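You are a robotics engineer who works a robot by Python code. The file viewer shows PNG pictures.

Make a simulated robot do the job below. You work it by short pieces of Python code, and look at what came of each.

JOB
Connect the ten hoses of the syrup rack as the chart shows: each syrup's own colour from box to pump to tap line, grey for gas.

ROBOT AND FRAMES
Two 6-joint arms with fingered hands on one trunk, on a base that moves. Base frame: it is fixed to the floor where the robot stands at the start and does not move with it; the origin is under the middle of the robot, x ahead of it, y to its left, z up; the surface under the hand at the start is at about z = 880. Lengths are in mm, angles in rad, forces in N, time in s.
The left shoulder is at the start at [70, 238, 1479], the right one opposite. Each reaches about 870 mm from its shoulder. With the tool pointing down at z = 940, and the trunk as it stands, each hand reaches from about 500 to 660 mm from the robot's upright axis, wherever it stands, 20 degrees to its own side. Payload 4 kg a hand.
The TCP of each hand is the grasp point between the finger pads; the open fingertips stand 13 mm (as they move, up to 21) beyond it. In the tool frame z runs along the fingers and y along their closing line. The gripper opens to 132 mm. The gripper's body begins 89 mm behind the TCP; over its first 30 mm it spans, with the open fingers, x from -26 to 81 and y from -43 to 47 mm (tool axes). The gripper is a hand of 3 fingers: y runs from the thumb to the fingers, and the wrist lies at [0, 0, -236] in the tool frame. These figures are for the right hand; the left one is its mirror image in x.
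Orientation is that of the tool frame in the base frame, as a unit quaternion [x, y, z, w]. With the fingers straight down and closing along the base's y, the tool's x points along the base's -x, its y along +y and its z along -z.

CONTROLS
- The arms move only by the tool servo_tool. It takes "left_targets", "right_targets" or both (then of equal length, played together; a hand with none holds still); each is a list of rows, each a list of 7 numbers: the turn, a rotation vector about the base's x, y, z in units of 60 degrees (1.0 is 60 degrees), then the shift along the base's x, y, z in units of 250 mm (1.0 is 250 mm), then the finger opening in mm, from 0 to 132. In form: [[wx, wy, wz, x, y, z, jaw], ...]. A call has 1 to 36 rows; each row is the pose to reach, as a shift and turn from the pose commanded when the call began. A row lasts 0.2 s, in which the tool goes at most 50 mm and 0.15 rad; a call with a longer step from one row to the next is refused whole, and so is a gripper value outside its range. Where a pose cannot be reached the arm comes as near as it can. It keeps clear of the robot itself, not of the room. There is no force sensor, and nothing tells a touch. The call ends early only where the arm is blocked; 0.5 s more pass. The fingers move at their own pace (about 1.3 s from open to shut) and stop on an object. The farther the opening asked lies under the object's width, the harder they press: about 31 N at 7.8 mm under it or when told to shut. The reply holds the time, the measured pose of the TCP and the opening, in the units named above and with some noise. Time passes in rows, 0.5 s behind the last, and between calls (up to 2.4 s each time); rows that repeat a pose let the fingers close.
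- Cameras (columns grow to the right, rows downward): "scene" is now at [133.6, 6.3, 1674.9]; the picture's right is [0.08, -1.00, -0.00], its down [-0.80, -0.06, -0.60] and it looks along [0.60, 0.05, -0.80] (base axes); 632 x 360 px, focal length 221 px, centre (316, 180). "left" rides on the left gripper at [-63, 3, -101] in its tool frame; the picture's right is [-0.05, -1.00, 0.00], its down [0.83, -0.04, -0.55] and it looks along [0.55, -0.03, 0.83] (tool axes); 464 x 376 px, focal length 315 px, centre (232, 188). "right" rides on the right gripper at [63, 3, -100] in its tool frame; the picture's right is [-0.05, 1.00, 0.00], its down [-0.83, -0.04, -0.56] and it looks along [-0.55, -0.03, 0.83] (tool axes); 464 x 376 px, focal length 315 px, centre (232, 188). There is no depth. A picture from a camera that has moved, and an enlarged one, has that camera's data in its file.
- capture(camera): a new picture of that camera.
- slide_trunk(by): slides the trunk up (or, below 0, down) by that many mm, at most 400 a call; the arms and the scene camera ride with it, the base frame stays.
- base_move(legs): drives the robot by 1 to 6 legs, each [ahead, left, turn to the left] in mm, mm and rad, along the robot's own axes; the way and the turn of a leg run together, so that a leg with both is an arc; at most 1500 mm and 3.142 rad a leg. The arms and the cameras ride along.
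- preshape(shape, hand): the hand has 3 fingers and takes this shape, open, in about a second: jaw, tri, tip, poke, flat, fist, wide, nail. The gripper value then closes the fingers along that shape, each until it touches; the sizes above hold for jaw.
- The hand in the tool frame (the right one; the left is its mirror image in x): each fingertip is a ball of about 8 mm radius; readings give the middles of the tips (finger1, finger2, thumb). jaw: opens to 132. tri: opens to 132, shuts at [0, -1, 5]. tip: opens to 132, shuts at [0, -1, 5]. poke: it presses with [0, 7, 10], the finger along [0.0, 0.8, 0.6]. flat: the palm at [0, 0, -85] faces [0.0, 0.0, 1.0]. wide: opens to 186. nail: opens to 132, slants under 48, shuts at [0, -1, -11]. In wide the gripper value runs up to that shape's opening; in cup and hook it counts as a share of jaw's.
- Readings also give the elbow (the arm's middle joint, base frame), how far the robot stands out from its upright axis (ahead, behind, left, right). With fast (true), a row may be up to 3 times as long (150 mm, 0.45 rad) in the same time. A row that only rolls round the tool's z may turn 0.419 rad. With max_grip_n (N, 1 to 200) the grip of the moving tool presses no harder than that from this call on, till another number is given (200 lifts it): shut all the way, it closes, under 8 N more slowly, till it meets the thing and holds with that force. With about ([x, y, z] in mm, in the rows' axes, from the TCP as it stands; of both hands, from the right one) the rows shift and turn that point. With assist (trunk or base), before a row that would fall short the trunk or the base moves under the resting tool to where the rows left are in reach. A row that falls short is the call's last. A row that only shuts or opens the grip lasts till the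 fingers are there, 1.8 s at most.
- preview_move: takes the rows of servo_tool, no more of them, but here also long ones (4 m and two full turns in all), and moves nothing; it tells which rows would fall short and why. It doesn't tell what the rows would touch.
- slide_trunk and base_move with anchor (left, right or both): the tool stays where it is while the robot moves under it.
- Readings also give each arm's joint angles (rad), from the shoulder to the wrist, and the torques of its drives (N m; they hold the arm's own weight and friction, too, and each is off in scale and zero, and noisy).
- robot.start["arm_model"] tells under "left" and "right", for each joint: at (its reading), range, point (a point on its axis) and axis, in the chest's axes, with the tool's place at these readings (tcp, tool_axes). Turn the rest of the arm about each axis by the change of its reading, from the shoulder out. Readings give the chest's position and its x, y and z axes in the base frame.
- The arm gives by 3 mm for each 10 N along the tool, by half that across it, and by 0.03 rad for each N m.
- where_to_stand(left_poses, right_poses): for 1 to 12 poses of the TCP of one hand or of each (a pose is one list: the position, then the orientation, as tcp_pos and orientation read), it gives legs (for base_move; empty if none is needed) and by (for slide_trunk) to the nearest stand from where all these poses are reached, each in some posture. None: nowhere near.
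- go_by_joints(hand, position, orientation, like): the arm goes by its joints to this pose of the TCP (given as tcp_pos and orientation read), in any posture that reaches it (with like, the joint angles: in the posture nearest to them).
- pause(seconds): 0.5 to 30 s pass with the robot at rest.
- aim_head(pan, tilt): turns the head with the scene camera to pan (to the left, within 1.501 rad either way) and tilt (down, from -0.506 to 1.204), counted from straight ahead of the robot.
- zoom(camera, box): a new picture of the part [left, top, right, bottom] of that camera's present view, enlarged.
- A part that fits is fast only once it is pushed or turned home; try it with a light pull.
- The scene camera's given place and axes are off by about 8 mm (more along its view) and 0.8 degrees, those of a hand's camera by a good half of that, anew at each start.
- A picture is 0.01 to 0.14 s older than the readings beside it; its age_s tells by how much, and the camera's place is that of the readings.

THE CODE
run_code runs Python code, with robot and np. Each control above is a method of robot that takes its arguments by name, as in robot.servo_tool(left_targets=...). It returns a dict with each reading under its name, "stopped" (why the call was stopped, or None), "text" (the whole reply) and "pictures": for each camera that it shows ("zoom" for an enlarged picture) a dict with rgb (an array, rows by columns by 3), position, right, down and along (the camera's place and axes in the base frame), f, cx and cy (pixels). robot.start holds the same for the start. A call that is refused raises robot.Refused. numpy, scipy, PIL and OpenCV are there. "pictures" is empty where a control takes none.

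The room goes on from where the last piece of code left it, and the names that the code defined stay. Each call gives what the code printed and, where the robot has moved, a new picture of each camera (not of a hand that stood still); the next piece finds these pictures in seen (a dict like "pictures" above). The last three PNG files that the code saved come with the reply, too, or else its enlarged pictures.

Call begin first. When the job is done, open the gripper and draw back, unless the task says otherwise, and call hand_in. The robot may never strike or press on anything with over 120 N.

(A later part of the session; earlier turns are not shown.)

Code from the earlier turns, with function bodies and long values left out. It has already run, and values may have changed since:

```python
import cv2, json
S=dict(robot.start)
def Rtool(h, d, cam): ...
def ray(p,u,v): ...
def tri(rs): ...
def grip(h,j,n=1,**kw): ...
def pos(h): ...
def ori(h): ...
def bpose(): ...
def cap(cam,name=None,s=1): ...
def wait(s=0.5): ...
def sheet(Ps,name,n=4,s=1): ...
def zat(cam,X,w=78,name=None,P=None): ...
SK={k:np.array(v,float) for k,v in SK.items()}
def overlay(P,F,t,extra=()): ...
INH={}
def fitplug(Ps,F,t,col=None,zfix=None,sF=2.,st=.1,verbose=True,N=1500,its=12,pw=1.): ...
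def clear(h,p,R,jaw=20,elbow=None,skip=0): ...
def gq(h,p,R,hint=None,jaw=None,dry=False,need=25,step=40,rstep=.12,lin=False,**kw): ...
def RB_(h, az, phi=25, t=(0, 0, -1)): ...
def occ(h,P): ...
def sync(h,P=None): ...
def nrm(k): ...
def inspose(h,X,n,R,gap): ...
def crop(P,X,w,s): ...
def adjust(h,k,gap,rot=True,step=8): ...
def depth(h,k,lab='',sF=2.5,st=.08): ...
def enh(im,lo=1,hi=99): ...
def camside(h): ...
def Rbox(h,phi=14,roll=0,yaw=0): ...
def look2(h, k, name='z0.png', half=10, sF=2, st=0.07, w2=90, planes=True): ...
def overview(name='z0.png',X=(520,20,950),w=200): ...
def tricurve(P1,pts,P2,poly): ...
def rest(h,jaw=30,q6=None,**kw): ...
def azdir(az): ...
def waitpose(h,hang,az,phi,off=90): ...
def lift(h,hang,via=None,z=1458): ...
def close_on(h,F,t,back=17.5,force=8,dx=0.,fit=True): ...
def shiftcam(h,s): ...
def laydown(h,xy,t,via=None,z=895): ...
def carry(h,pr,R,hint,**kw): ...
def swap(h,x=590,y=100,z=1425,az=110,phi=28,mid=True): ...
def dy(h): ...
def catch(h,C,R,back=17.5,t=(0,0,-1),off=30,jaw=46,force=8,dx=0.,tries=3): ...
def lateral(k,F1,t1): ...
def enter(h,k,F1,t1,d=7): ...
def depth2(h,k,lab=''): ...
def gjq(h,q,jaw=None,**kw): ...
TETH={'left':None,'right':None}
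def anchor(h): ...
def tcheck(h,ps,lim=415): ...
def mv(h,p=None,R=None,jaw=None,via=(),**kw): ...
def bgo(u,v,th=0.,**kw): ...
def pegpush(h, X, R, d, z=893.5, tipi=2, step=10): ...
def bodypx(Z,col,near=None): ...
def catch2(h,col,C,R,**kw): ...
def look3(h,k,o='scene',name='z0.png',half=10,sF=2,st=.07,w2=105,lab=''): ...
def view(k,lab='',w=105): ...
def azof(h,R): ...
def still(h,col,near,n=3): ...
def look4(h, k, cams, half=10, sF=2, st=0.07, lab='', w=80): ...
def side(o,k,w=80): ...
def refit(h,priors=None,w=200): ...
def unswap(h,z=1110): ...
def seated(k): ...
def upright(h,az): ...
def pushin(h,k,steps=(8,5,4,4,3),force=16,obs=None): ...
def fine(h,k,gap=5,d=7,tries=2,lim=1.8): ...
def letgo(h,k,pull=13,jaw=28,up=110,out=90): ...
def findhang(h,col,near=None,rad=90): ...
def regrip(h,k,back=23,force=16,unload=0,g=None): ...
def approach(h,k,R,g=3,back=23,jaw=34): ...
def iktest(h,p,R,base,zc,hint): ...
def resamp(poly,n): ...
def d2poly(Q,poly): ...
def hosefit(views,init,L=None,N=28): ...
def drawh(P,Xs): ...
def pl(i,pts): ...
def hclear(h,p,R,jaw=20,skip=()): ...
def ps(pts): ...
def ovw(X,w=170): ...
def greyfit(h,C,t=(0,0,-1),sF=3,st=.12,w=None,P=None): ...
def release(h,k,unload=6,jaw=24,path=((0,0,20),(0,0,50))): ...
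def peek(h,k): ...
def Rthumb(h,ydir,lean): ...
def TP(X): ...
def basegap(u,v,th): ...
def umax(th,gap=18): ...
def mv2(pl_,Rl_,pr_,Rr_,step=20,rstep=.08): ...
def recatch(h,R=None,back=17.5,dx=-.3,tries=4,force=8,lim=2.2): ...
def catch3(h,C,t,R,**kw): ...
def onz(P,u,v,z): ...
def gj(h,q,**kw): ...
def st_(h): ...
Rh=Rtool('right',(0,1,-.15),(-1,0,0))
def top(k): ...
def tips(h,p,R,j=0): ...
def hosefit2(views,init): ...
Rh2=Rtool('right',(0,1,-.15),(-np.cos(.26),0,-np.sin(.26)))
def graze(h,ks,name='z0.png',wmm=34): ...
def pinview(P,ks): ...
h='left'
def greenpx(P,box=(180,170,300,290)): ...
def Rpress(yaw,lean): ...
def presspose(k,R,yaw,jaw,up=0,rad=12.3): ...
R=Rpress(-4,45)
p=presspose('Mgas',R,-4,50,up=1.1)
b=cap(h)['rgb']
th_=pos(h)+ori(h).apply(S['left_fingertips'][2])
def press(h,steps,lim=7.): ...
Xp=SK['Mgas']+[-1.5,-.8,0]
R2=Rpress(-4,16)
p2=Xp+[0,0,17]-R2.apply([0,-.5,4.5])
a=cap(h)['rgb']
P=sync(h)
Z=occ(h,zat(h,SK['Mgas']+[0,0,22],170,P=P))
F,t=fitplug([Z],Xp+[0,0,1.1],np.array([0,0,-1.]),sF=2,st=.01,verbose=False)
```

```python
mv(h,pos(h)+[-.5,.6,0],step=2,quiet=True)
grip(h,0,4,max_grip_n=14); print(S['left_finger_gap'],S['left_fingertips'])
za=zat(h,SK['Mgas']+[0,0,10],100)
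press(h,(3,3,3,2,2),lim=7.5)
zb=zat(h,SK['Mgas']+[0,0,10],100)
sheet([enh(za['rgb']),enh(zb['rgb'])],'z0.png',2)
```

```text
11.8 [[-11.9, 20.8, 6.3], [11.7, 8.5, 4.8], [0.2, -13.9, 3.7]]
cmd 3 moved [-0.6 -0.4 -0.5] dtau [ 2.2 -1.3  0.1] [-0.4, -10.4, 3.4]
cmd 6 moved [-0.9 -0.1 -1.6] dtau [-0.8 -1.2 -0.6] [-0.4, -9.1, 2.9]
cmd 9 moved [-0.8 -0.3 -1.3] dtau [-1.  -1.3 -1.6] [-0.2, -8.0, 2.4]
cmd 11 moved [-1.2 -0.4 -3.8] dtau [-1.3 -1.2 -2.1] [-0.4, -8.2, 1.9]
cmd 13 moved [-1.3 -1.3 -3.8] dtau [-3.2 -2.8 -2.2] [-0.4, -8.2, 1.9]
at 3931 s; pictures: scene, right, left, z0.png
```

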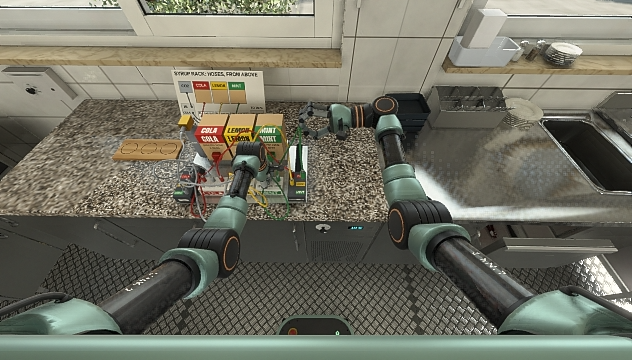

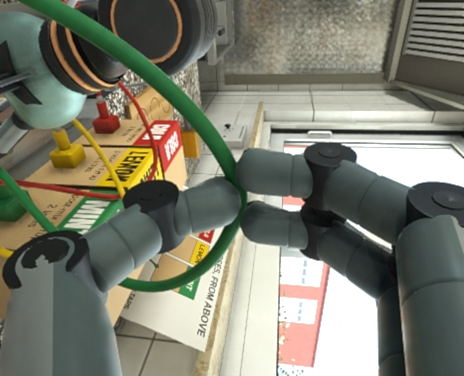

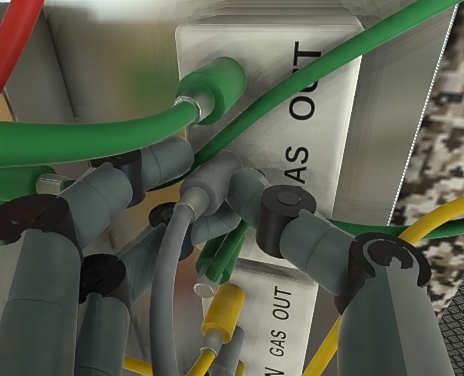

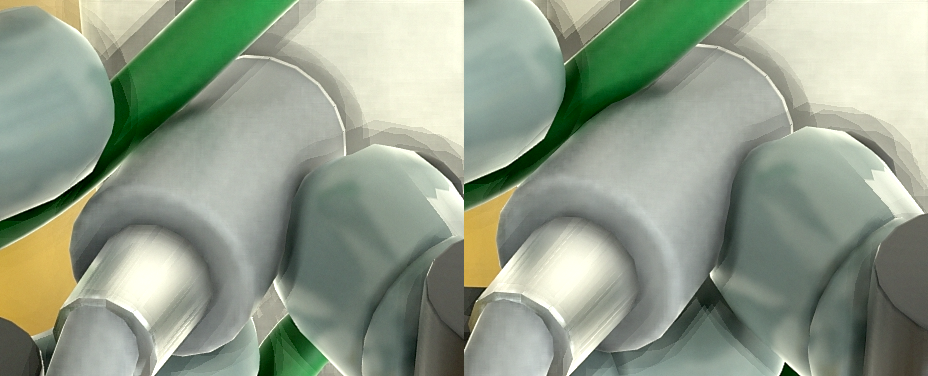

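```python
mv(h,pos(h)+[0,0,10],step=5,quiet=True); grip(h,34,2,max_grip_n=10)
mv(h,pos(h)+[-2,0,18],step=6,quiet=True); a=cap(h)['rgb']
mv(h,p+[-4,-5,25],R,step=8,rstep=.08,jaw=50,quiet=True); b=cap(h)['rgb']
mv(h,p+[-4,-5,75],R,step=12,quiet=True); c=cap(h)['rgb']
mv(h,[400,-90,1090],R,step=20,quiet=True)
sheet([a,b,c,ovw(np.array([480,-100,980.]),110)],'z1.png',4)
gq(h,[335,-95,1060],RB_(h,162,45),hint=[-.3,0,0,2.2,.25,-1.15,-1.95],jaw=120,lin=True)
gq(h,[315,-105,941],RB_(h,170,57),lin=True)
graze(h,['Mout','Mgas','Min','Lout'],wmm=40)
```

```text
Traceback (most recent call last):
  File "code500", line 5, in <module>
    mv(h,[400,-90,1090],R,step=20,quiet=True)
    ~~^^^^^^^^^^^^^^^^^^^^^^^^^^^^^^^^^^^^^^^
  File "code125", line 14, in mv
    tcheck(h,[np.array(w[0],float) for w in list(via)+[(p,)] if w[0] is not None]+[pos(h)]); return _mv0(h,p,R,jaw,via=via,**kw)
                                                                                                    ~~~~^^^^^^^^^^^^^^^^^^^^^^^^
  File "code19", line 38, in mv
    if 'every row is in reach' not in t: raise Short(t.split('\n')[0])
                                         ^^^^^^^^^^^^^^^^^^^^^^^^^^^^^
Short: left hand would fall short: row 6 (row 6: the arm would meet the robot's body; short by 5.0 mm and 0.0 rad; another posture of the arm reaches the last pose; with assist the robot looks for a place from which the rows are in reach)
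at 3940 s; pictures: scene, right, left
```

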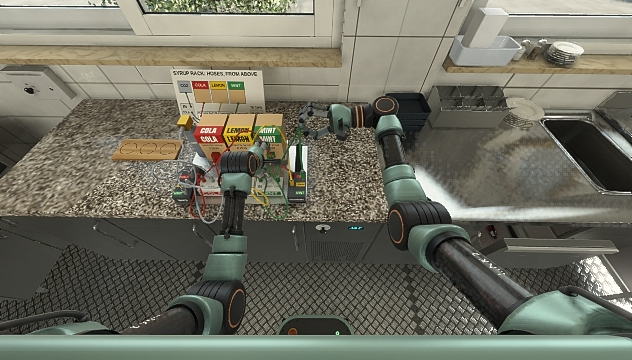

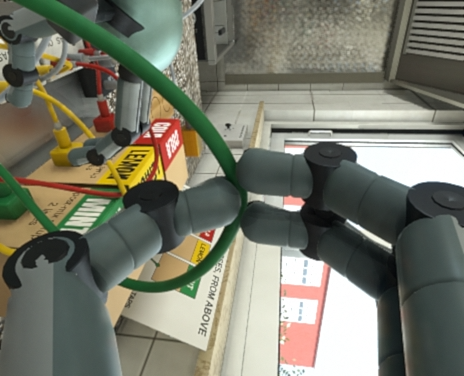

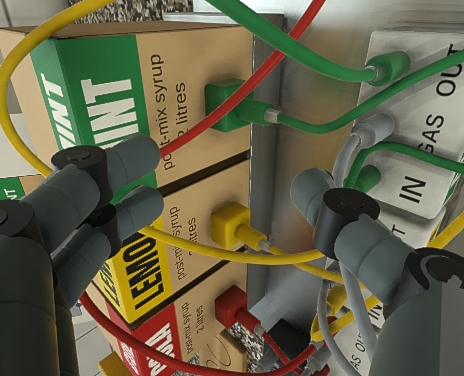

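```python
mv(h,[410,-78,1092],R,step=20,quiet=True)
gq(h,[340,-85,1060],RB_(h,162,45),hint=[-.3,0,0,2.2,.25,-1.15,-1.95],jaw=120,lin=True)
gq(h,[315,-105,941],RB_(h,170,57),lin=True)
graze(h,['Mout','Mgas','Min','Lout'],wmm=40)
```

```text
left [ 337.474  -85.289 1059.1  ] q [-0.257  0.059  0.     2.152  0.283 -1.14  -1.857] gap 120.8
left [ 315.76  -104.889  940.1  ] q [-0.422 -0.093  0.     1.765  0.358 -0.384 -2.098] gap 120.8
camera [196.653 -85.534 937.056]
at 3950 s; pictures: scene, left, z0.png
```

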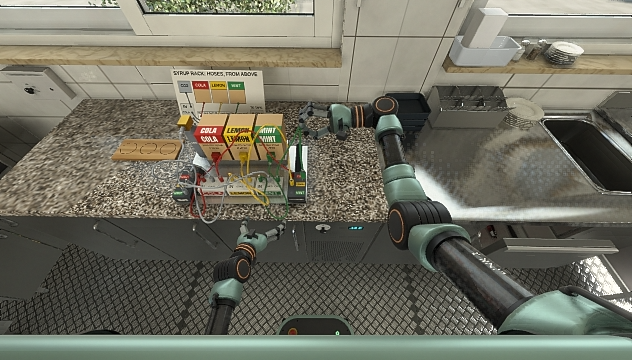

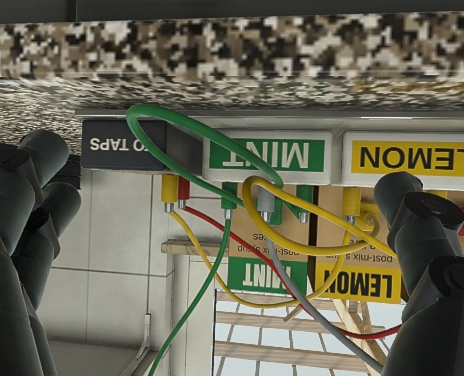

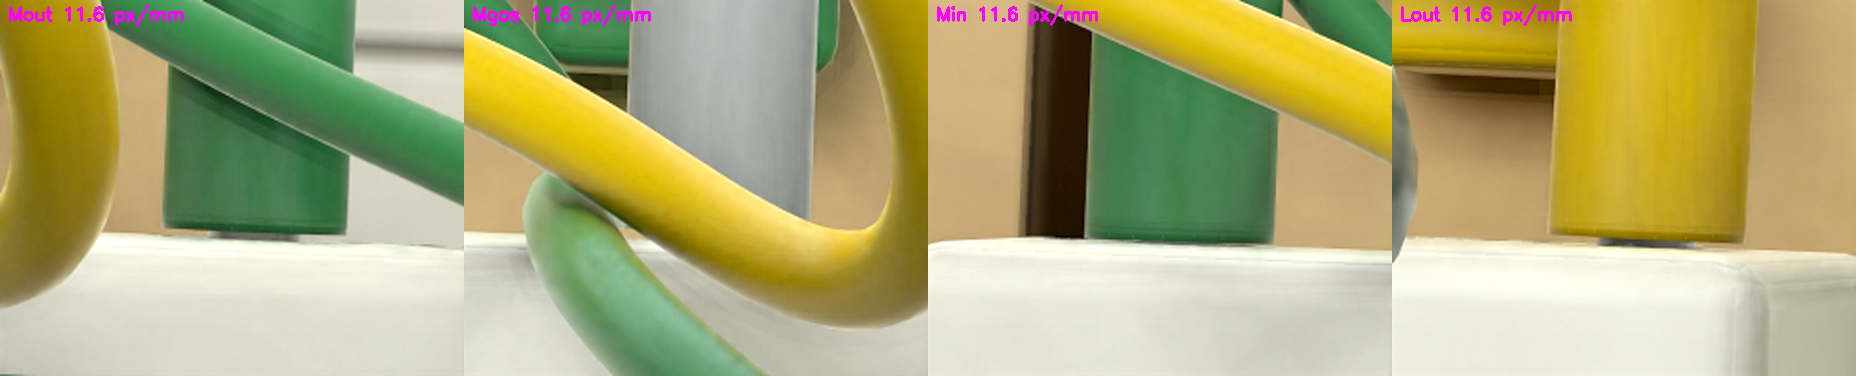

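```python
mv(h,pos(h)+[0,45,0],step=15,quiet=True)
graze(h,['Mgas','Lout','Lgas','Lin'],wmm=40)
```

```text
camera [197.02  -40.611 938.148]
at 3951 s; pictures: scene, left, z0.png
```

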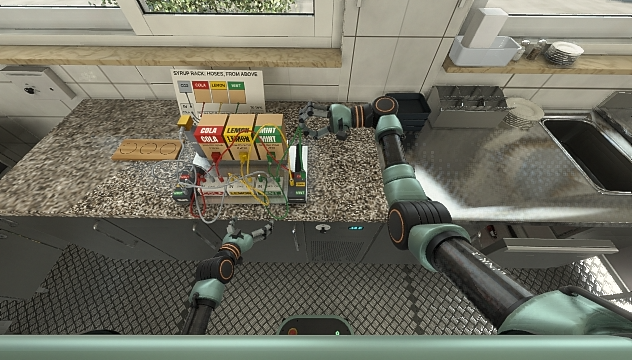

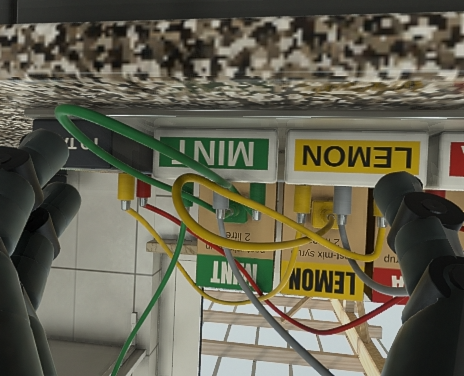

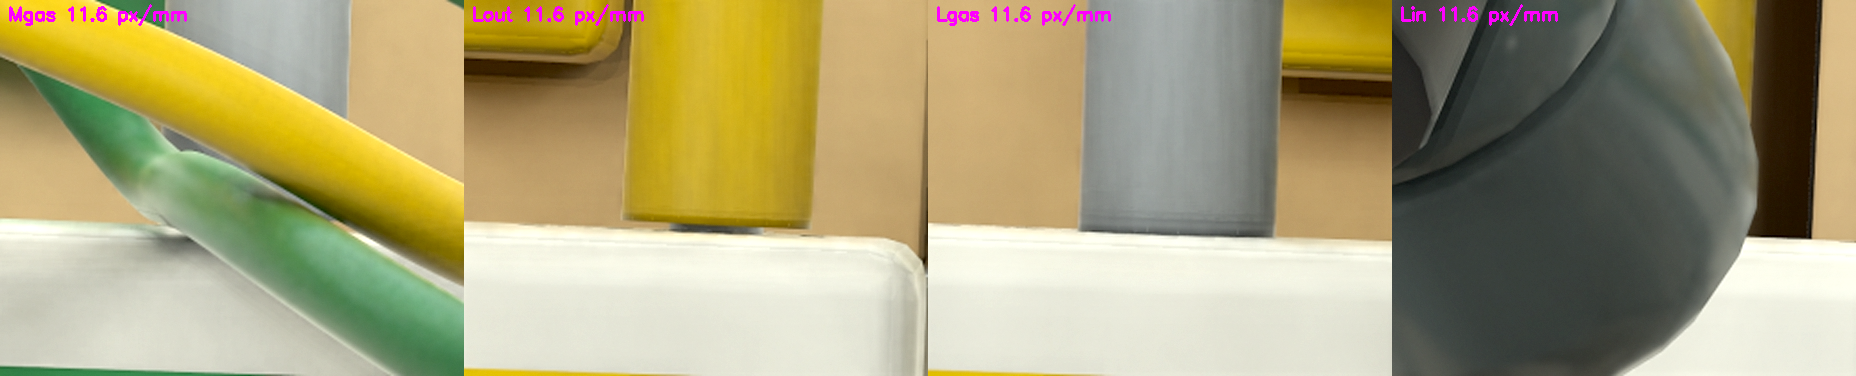

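```python
ims=[]
for dv in (-14,-10,-10):
    mv(h,pos(h)+[0,dv,0],step=15,quiet=True); P=cap(h); X=SK['Mgas']+[0,0,5]; Z=zat(h,X,41,P=P); ims.append(enh(Z['rgb'])[::-1,::-1].copy()); print(P['position'])
sheet(ims,'z0.png',3)
```

```text
[196.415 -54.829 937.335]
[197.369 -65.553 937.398]
[196.781 -75.374 937.719]
at 3958 s; pictures: scene, left, z0.png
```

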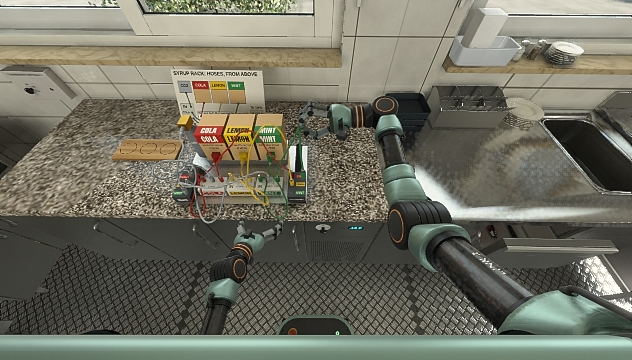

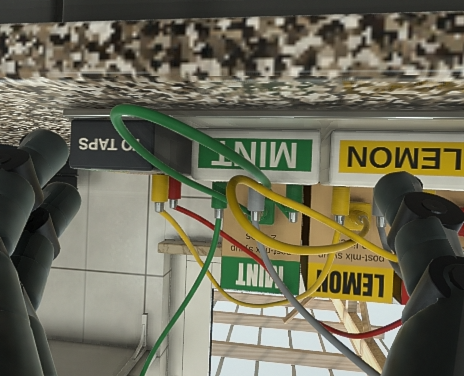

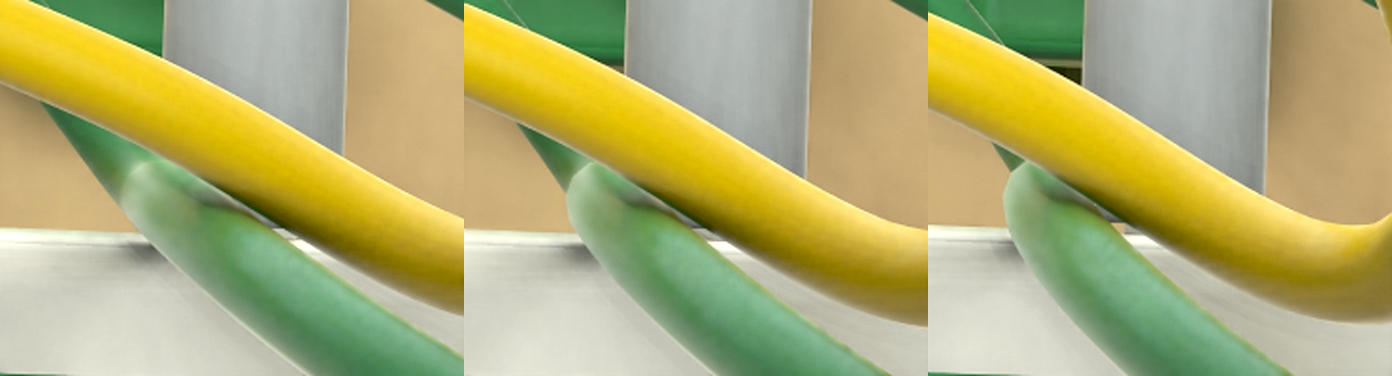

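```python
gq(h,[340,-70,1060],RB_(h,160,45),jaw=30,lin=True)
R=RB_(h,112,12); Xp=SK['Mgas']+[-.8,-.8,0]
p=Xp+[0,0,16]-R.apply([0,2.5,4.5])
print(p,hclear(h,p,R,26),clear(h,p,R,26))
for up in (30,60,90): print(hclear(h,p+[0,-3,up],R,26))
gq(h,[450,-95,1095],R,lin=True,jaw=28)
mv(h,p+[0,-3,115],R,step=20,quiet=True); a=cap(h)['rgb']
mv(h,p+[0,-3,55],R,step=12,quiet=True); b=cap(h)['rgb']
mv(h,p+[0,-1,20],R,step=8,quiet=True)
P=sync(h); Z=occ(h,zat(h,SK['Mgas']+[0,0,18],170,P=P))
F,t=fitplug([Z],Xp+[0,0,1.1],np.array([0,0,-1.]),sF=2,st=.01,verbose=False); print(F-SK['Mgas'],fitplug.score)
sheet([a,b,cap(h)['rgb'],overlay(Z,F,t)],'z0.png',4)
```

```text
left [ 339.741  -69.852 1058.8  ] q [-0.251  0.168  0.     2.136  0.368 -1.115 -1.834] gap 39.4
[505.467 -94.396 954.102] {'yT': (18, 11, [542, -32, 1032]), 'gM': (4, 6, [474, -69, 1025]), 'nB': (5, 9, [536, -98, 966]), 'n2': (18, 1, [504, -132, 971])} (4.4, 'p_Mout', 1)
{'yT': (22, 10, [550, -34, 1040]), 'gM': (9, 0, [502, -93, 981]), 'nB': (8, 8, [533, -99, 965]), 'n2': (10, 1, [505, -133, 980])}
{'yT': (16, 10, [566, -41, 1054]), 'gM': (4, 0, [490, -82, 1005]), 'n2': (14, 1, [507, -137, 1008])}
{'gM': (17, 0, [478, -72, 1021]), 'n2': (19, 1, [508, -141, 1037])}
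left [ 450.073  -94.002 1095.8  ] q [ 0.607 -0.014  0.     1.384  0.192 -1.909 -2.679] gap 26.9
[-1.369 -0.487  1.732] 23.327866685058883
at 3969 s; pictures: scene, left, z0.png
```

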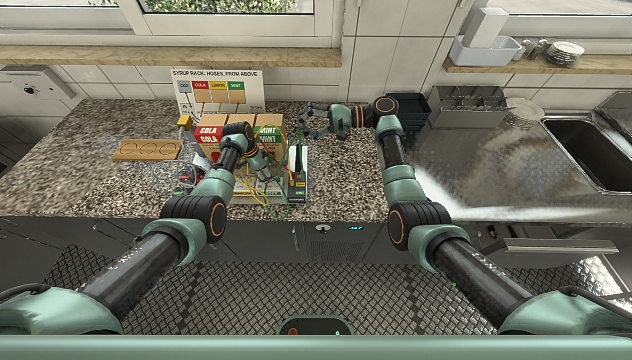

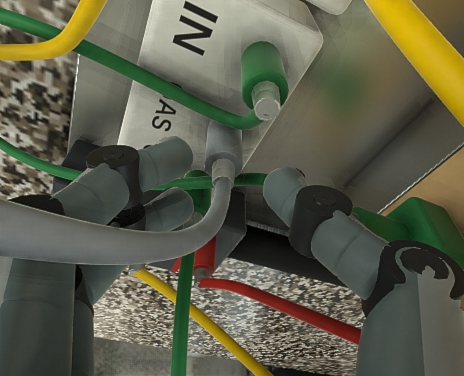

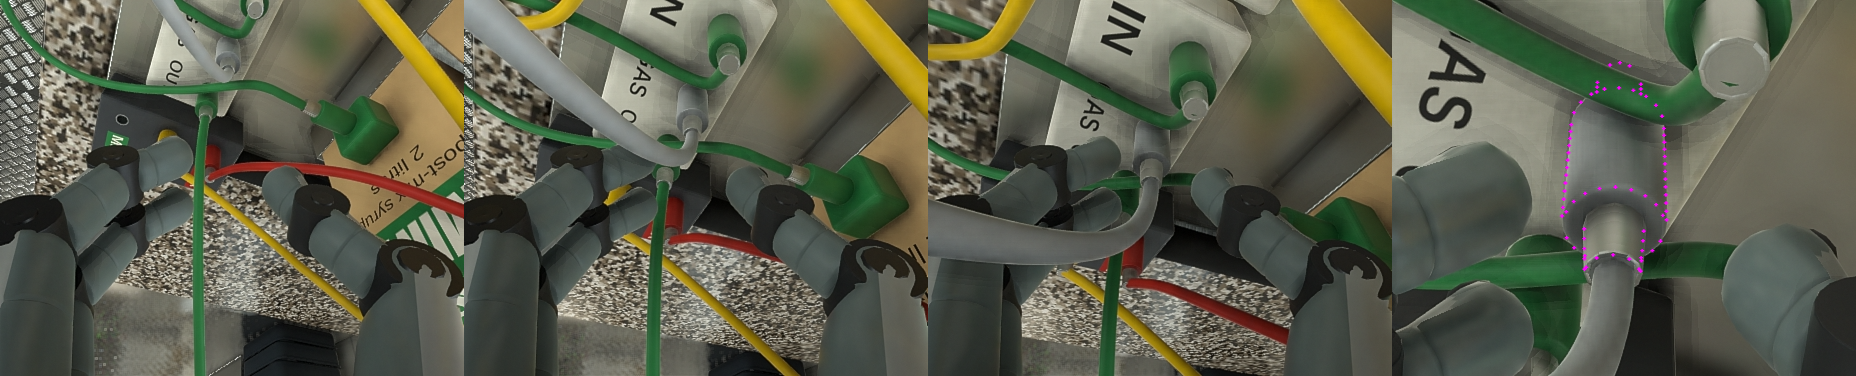

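```python
Xp=np.array([F[0]+.2,F[1]-.1,SK['Mgas'][2]]); p=Xp+[0,0,18]-R.apply([0,2.5,4.5])
mv(h,p,R,step=6,quiet=True); a=cap(h)['rgb']
print('tips rel plug',(pos(h)+ori(h).apply(S['left_fingertips'])-Xp).round(1))
grip(h,0,4,max_grip_n=14); print(S['left_finger_gap'],S['left_fingertips'])
za=zat(h,SK['Mgas']+[0,0,14],130)
if abs(dy(h))<5:
    press(h,(3,3,3,2,2),lim=8.)
zb=zat(h,SK['Mgas']+[0,0,14],130)
sheet([a,enh(za['rgb']),enh(zb['rgb'])],'z0.png',3)
```

```text
tips rel plug [[-23.6   4.6  14.3]
 [-13.8 -17.4  20.4]
 [ 22.7  10.4  16.6]]
4.5 [[-12.8, 10.3, 5.8], [12.4, 10.2, 6.0], [-0.7, -13.9, 4.1]]
cmd 3 moved [ 1.3  0.4 -1.1] dtau [-1.1  0.4 -0.3] [0.6, -12.8, 4.3]
cmd 6 moved [ 1.3  0.4 -1.3] dtau [-3.1  0.6 -1.4] [0.6, -12.8, 4.3]
cmd 9 moved [ 1.3  1.2 -1.6] dtau [-6.3  0.3 -2.7] [-0.6, -11.7, 3.8]
cmd 11 moved [ 1.5  1.2 -1.9] dtau [-7.6  0.4 -3.2] [-0.6, -11.7, 3.8]
cmd 13 moved [ 1.7  0.2 -3.1] dtau [-9.6  1.6 -3.4] [0.1, -12.2, 3.0]
at 3978 s; pictures: scene, left, z0.png
```

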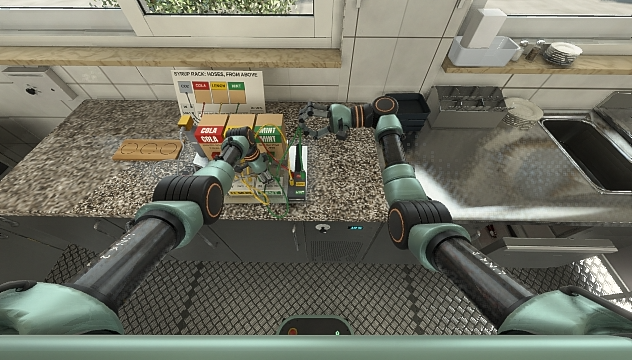

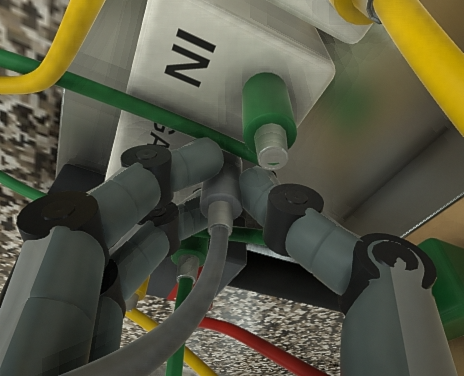

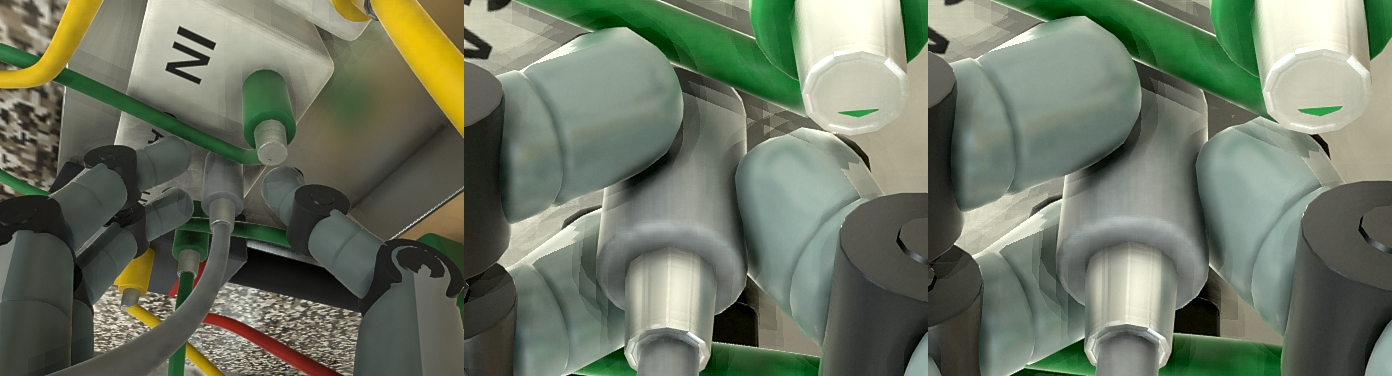

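```python
t0=np.array(S[h+'_joint torques']); p0=pos(h).copy(); ims=[]
for d in (5,4,3,2,2):
    mv(h,pos(h)+[0,0,d],step=3,quiet=True); print(d,'moved',np.round(pos(h)-p0,1),'dtau',np.round(np.array(S[h+'_joint torques'])-t0,1)[[0,1,3]],S['left_finger_gap'])
zc=zat(h,SK['Mgas']+[0,0,14],130)
sheet([enh(zb['rgb']),enh(zc['rgb'])],'z0.png',2)
```

```text
5 moved [ 0.1 -0.   0.2] dtau [4.8 0.4 1.5] 5.7
4 moved [0.5 0.8 0.5] dtau [ 7.  -1.4  2.9] 5.3
3 moved [0.3 0.9 0.8] dtau [ 9.4 -1.4  4.1] 4.7
2 moved [-0.7 -0.1  1.9] dtau [10.4 -0.8  4.5] 3.7
2 moved [-0.2  0.8  0.6] dtau [13.3 -2.8  5.9] 2.4
at 3983 s; pictures: scene, right, left, z0.png
```

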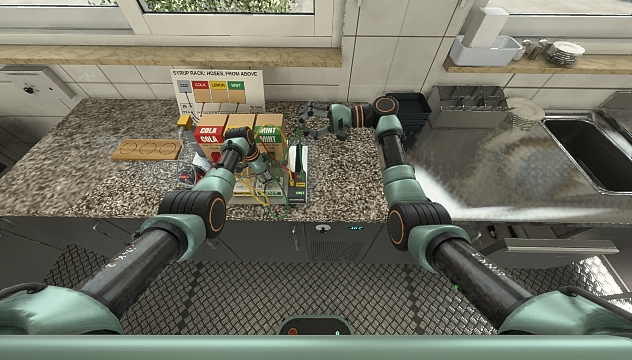

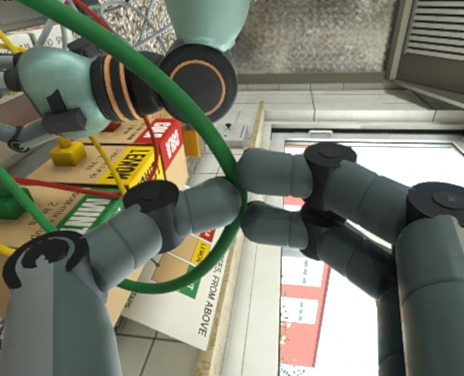

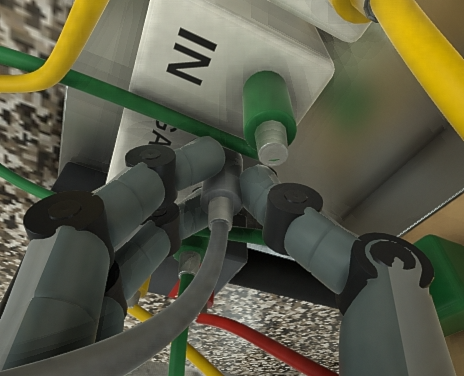

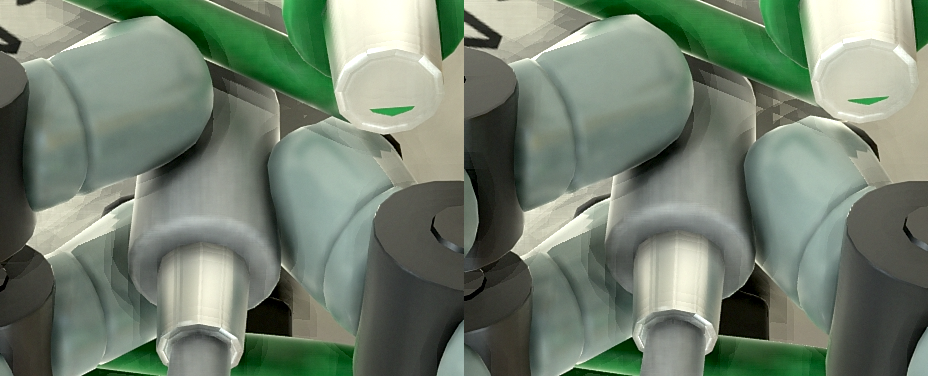

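```python
mv(h,pos(h)-[0,0,13],step=3,quiet=True); mv(h,pos(h)+[0,0,7],step=3,quiet=True)
grip(h,26,2,max_grip_n=10)
mv(h,p+[0,-1,20],R,step=8,quiet=True); a=cap(h)['rgb']
mv(h,p+[0,-3,55],R,step=12,quiet=True); b=cap(h)['rgb']
mv(h,p+[0,-3,115],R,step=15,quiet=True); c=cap(h)['rgb']
Rl=RB_(h,120,37)
gq(h,[400,-80,1125],Rl,jaw=40,lin=True)
print(S['right_finger_gap'],S['right_fingertips'],pos('right'))
Pl=cap('left'); Ps=overview('z1.png',X=(450,-180,1100),w=130)
sheet([a,b,c,Pl['rgb']],'z0.png',4)
```

```text
left [ 398.466  -79.428 1122.9  ] q [ 0.271  0.321  0.     1.805  0.876 -1.641 -2.389] gap 40.5
0.0 [[12.6, 5.1, -10.0], [-12.0, 6.0, -10.3], [-0.5, -10.6, -10.9]] [ 479.406 -236.252 1249.9  ]
at 3996 s; pictures: scene, left, z1.png, z0.png
```

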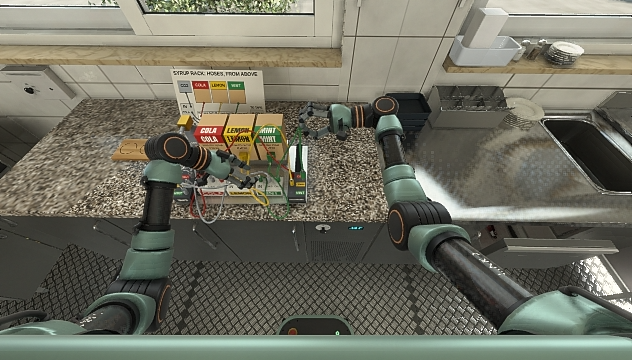

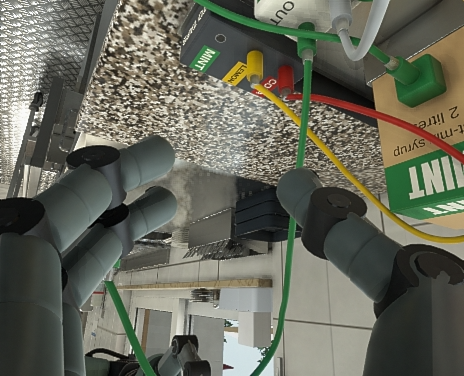

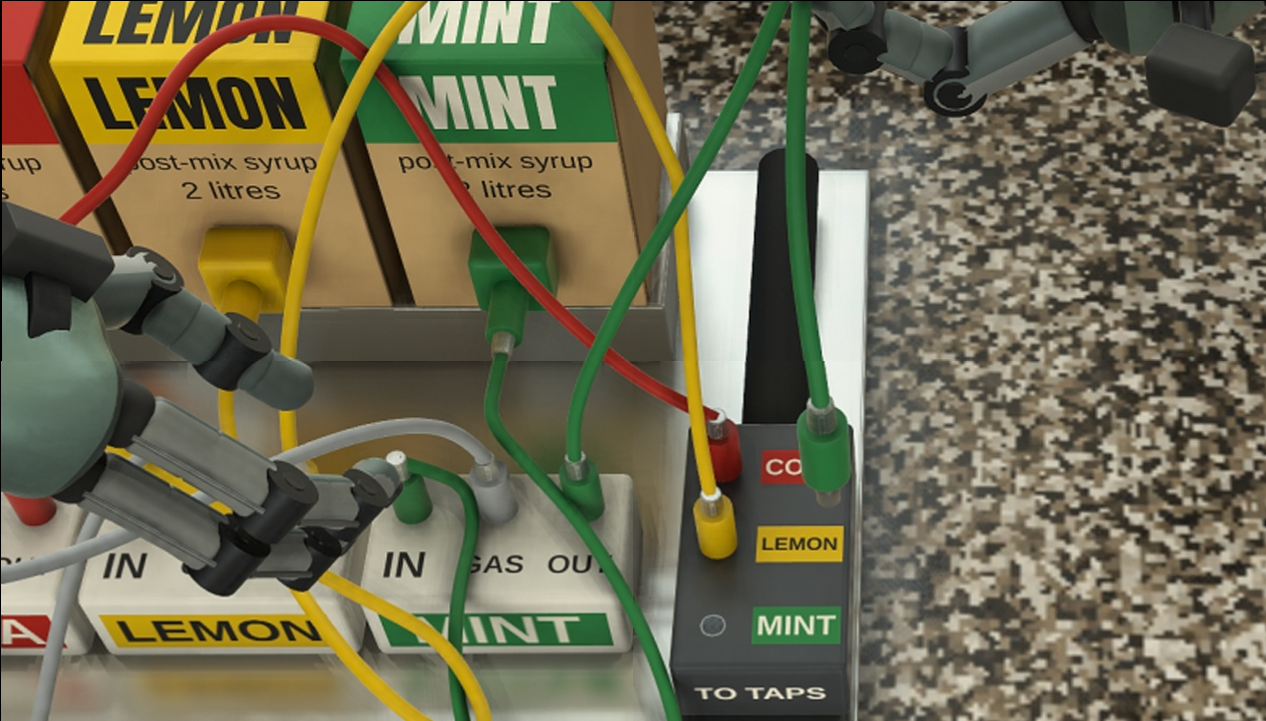

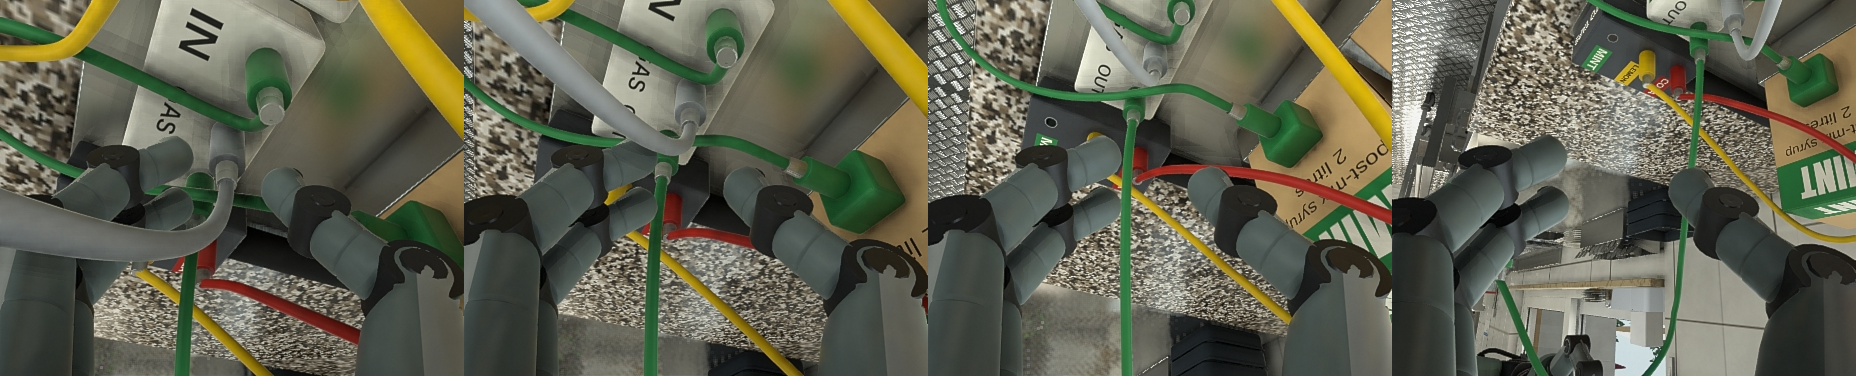

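```python
Rl=RB_(h,118,38)
mv('right',[475,-192,1252],Rh2,step=10,quiet=True)
mv(h,[345,-100,1130],Rl,step=20,quiet=True); wait(6)
Pl=cap('left'); Ps=overview(None,X=(420,-190,1130),w=110)
sheet([Pl['rgb'],cv2.resize(Ps['rgb'],(660,376))],'z0.png',2); print(np.linalg.norm(pos('right')-TETH['right']))
```

```text
297.2587814148462
at 4006 s; pictures: scene, right, left, z0.png
```

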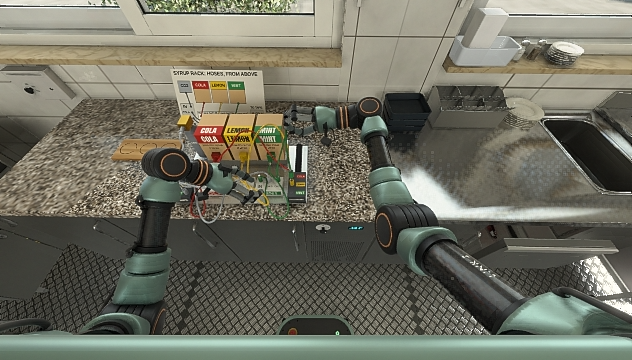

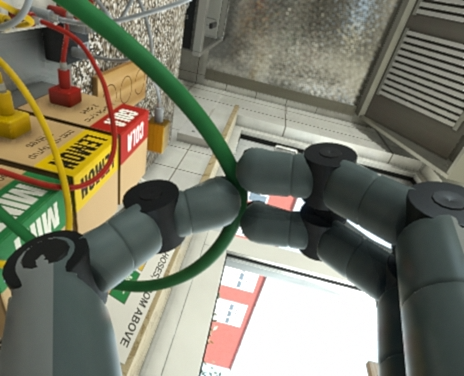

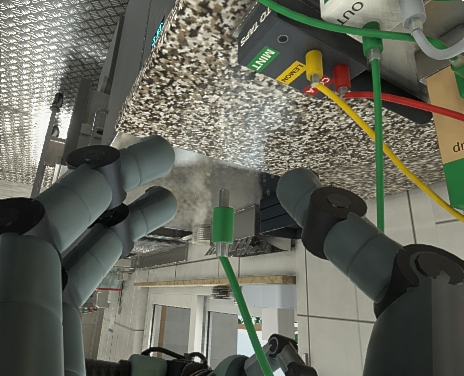

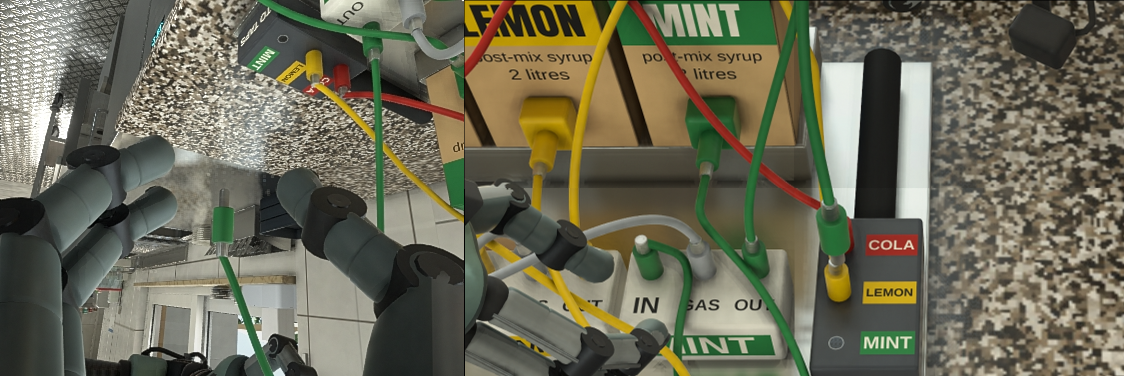

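```python
sc=Ps['rgb'].shape[1]/660
C,e=tri([ray(Pl,223,224),ray(Ps,(834-464)*sc,233*sc)]); print(C,e)
C,t,im=greyfit('left',C,sF=2)
print(iktest(h,C+[0,0,7],Rl,bpose(),S['chest position'][2],S['left_joint angles']))
mv(h,C+[0,0,8]+45*azdir(118),Rl,jaw=40,step=15,quiet=True); wait(1)
C,t,im=greyfit(h,C,sF=3)
catch3(h,C,t,Rl,lim=1.8)
print(INH[h],pos(h),S['left_joint angles'])
```

```text
[ 403.357 -210.128 1114.236] [0.72, 0.72]
C [ 404.243 -210.444 1115.883] t [-0.038  0.076 -0.996] score 43.7
(array([ 0.31, -0.14,  0.  ,  1.78,  0.44, -1.72, -2.48]), np.float64(0.0), array([  47.,  -87., 1179.]))
C [ 401.159 -208.136 1117.549] t [-0.014  0.015 -1.   ] score 42.1
 move [-0.042  0.594 -0.092] spread [-0.013  0.069  0.027] t [-0.638 -0.001  0.77 ]
 try 0 dx -0.3 dy 2.5 7.2
 move [-0.035  0.691 -0.432] spread [ 0.008 -0.006  0.011] t [-0.637 -0.     0.77 ]
 try 1 dx -0.675 dy 3.5 9.2
 move [-0.195  1.205 -0.733] spread [-0.038  0.14  -0.   ] t [-0.638  0.002  0.77 ]
 move [-0.212 -0.181  0.035] spread [ 0.16   0.197 -0.007] t [-0.638 -0.002  0.77 ]
 try 2 dx -1.2000000000000002 dy 1.1 8.5
left in hand [-6.958  1.147 20.521] [-0.449 -0.046  0.892] world [ 404.708 -210.603 1103.442] [ 0.126 -0.158 -0.979] score 31.8
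(array([-6.958,  1.147, 20.521]), array([-0.449, -0.046,  0.892])) [ 402.484 -203.605 1123.861] [0.304, -0.112, 0.0, 1.798, 0.476, -1.733, -2.468]
at 4031 s; pictures: scene, left, z0.png
```

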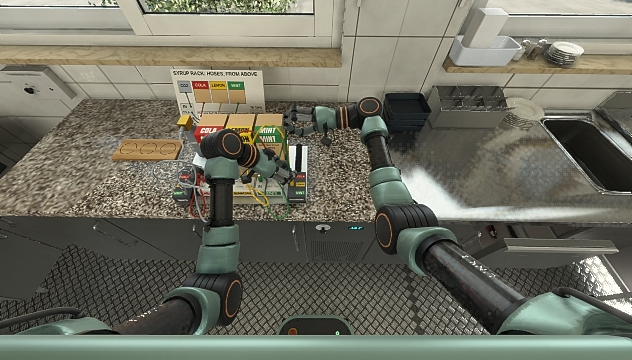

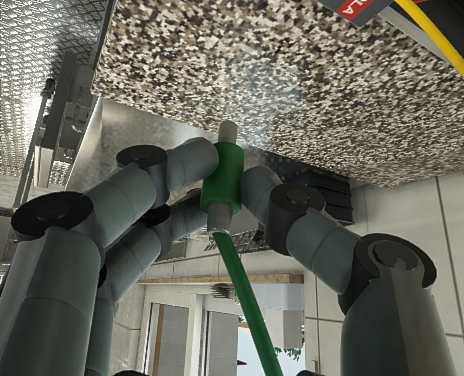

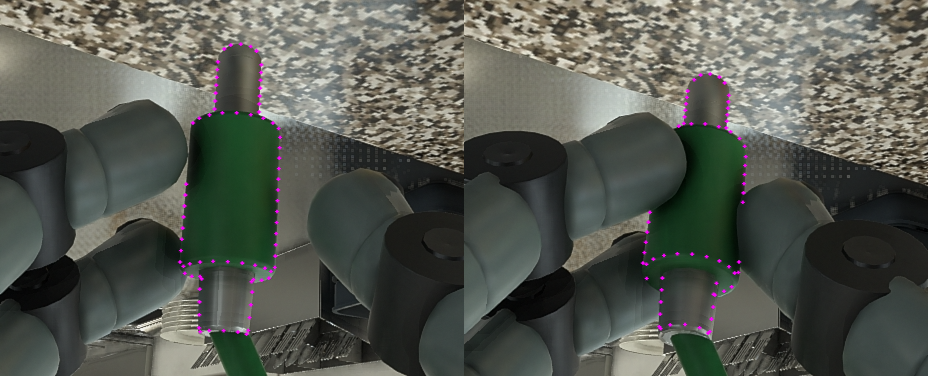

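```python
TETH['left']=SK['Mout']+[0,0,30]; TETH['right']=None
grip('right',132,1,max_grip_n=10); ims=[cap('right')['rgb']]
Rh4=Rtool('right',(0,.89,-.45),(-1,0,-.1))
mv('right',pos('right')+[3,-20,-25],Rh4,step=10,rstep=.08,quiet=True); ims.append(cap('right')['rgb'])
mv('right',pos('right')+[0,-25,-25],step=12,quiet=True); ims.append(cap('right')['rgb'])
print(dy('left'),S['left_finger_gap'],S['clock'])
sheet(ims+[ovw(np.array([450,-220,1170.]),110)],'z0.png',4)
```

```text
1.0999999999999996 8.4 4035.5
at 4036 s; pictures: scene, right
```

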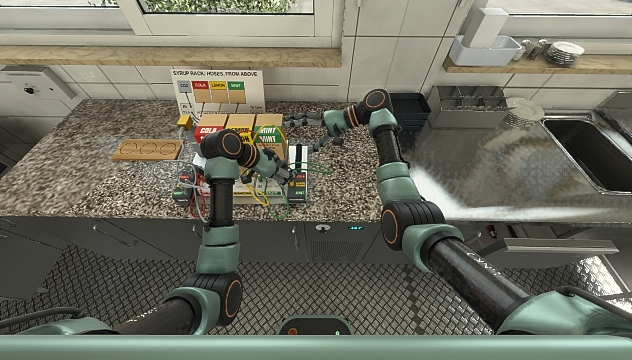

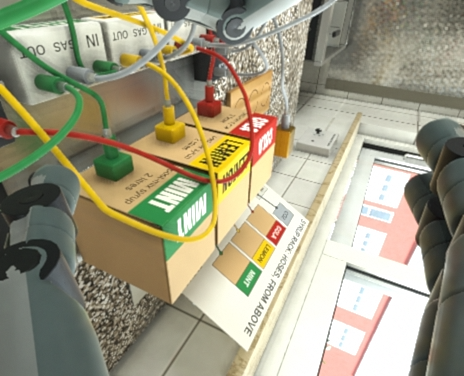

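```python
overview('z1.png',X=(450,-230,1080),w=130); sheet(ims+[cap('left')['rgb']],'z0.png',4)
```

```text
at 4036 s; pictures: z1.png, z0.png
```

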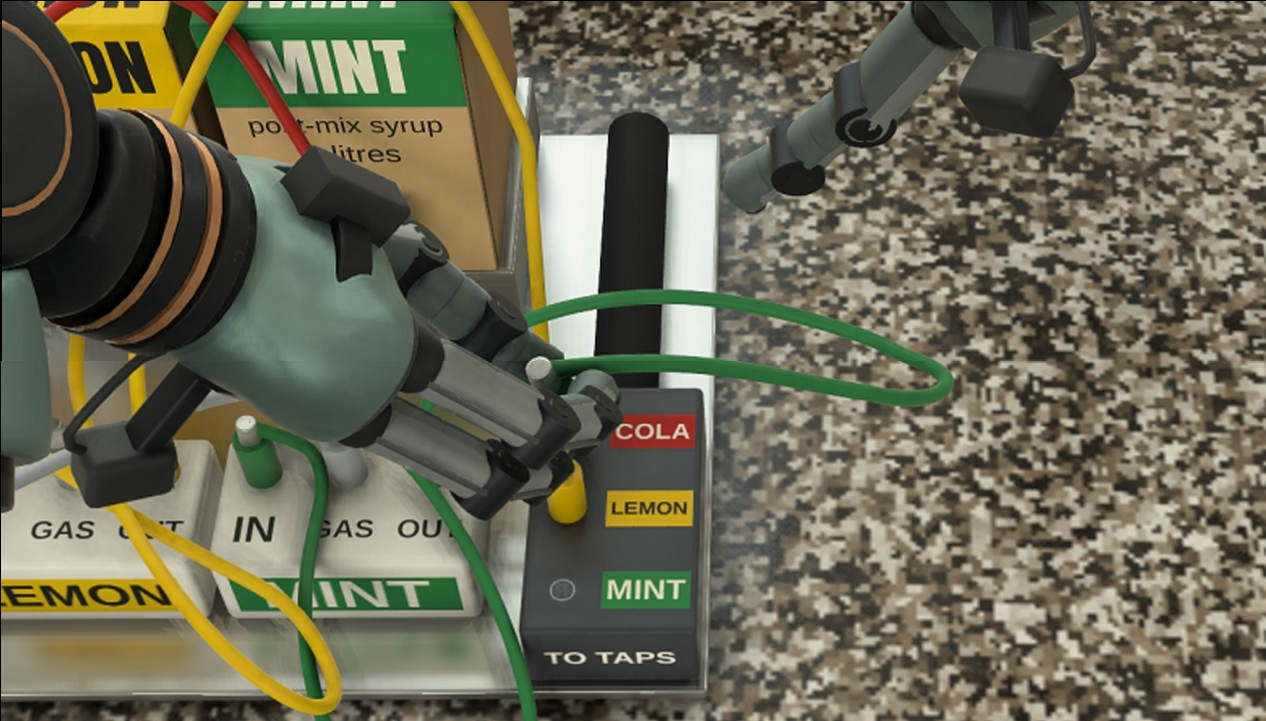

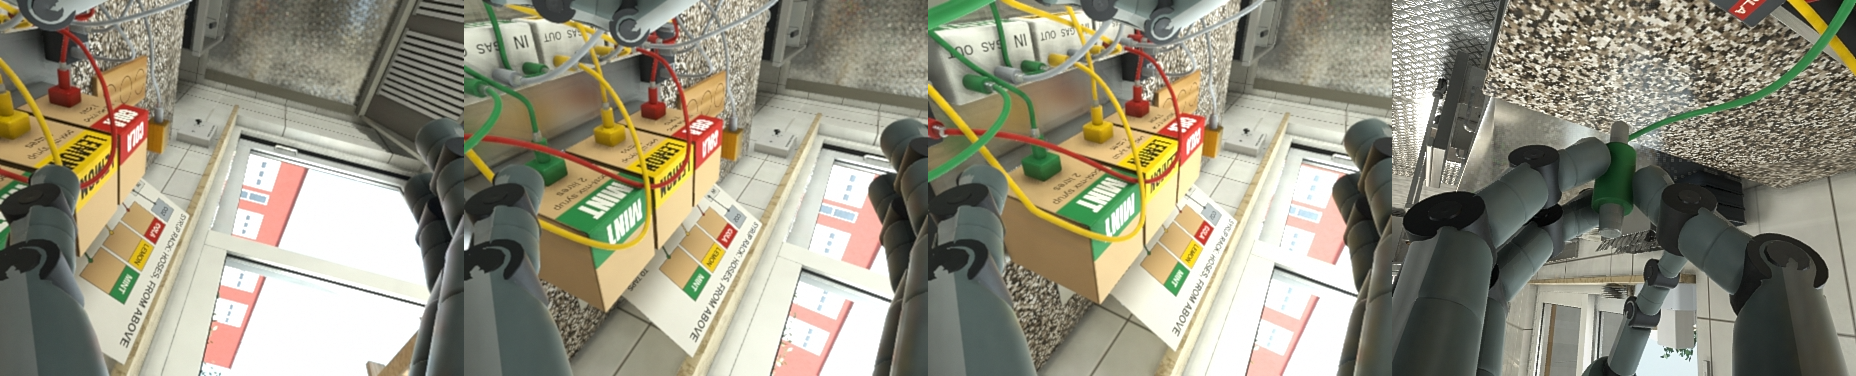

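```python
k='tM'; n=nrm(k)
im=refit(h,priors=[(0,0),(.15,0),(0,-.15),(0,.15)])
R=upright(h,128); p,R=inspose(h,SK[k]+[0,-1.5,0],n,R,14)
mv2(p+[-25,-5,60],R,pos('right')+[-20,-110,40],None,step=16); a=cap(h)['rgb']
mv(h,p,R,step=10,quiet=True)
look3(h,k); print(dy(h),S['clock'],S['left_joint angles'])
sheet([im,a,cap(h)['rgb']],'z1.png',3)
```

```text
left refit [-6.638  1.217 20.958] [-0.442 -0.047  0.896] world t [ 0.131 -0.165 -0.978] score 31.5 dy 1.1 8.4 4035.5
 hole (array([-0.699, -2.443,  0.   ]), np.float64(4.48), 72) 
 hole (array([-0.014, -2.963,  0.   ]), np.float64(3.87), 38) 
 left in hand [-6.925  1.292 19.477] [-0.422 -0.045  0.905] score 31.2 | tip-hole [ 0.095  2.42  14.897] tilt [ 0.01 -0.02  0.  ]
1.0999999999999996 4040.1 [0.41, -0.112, 0.0, 1.255, 0.286, -1.41, -2.468]
at 4040 s; pictures: scene, right, left, z0.png, z1.png
```

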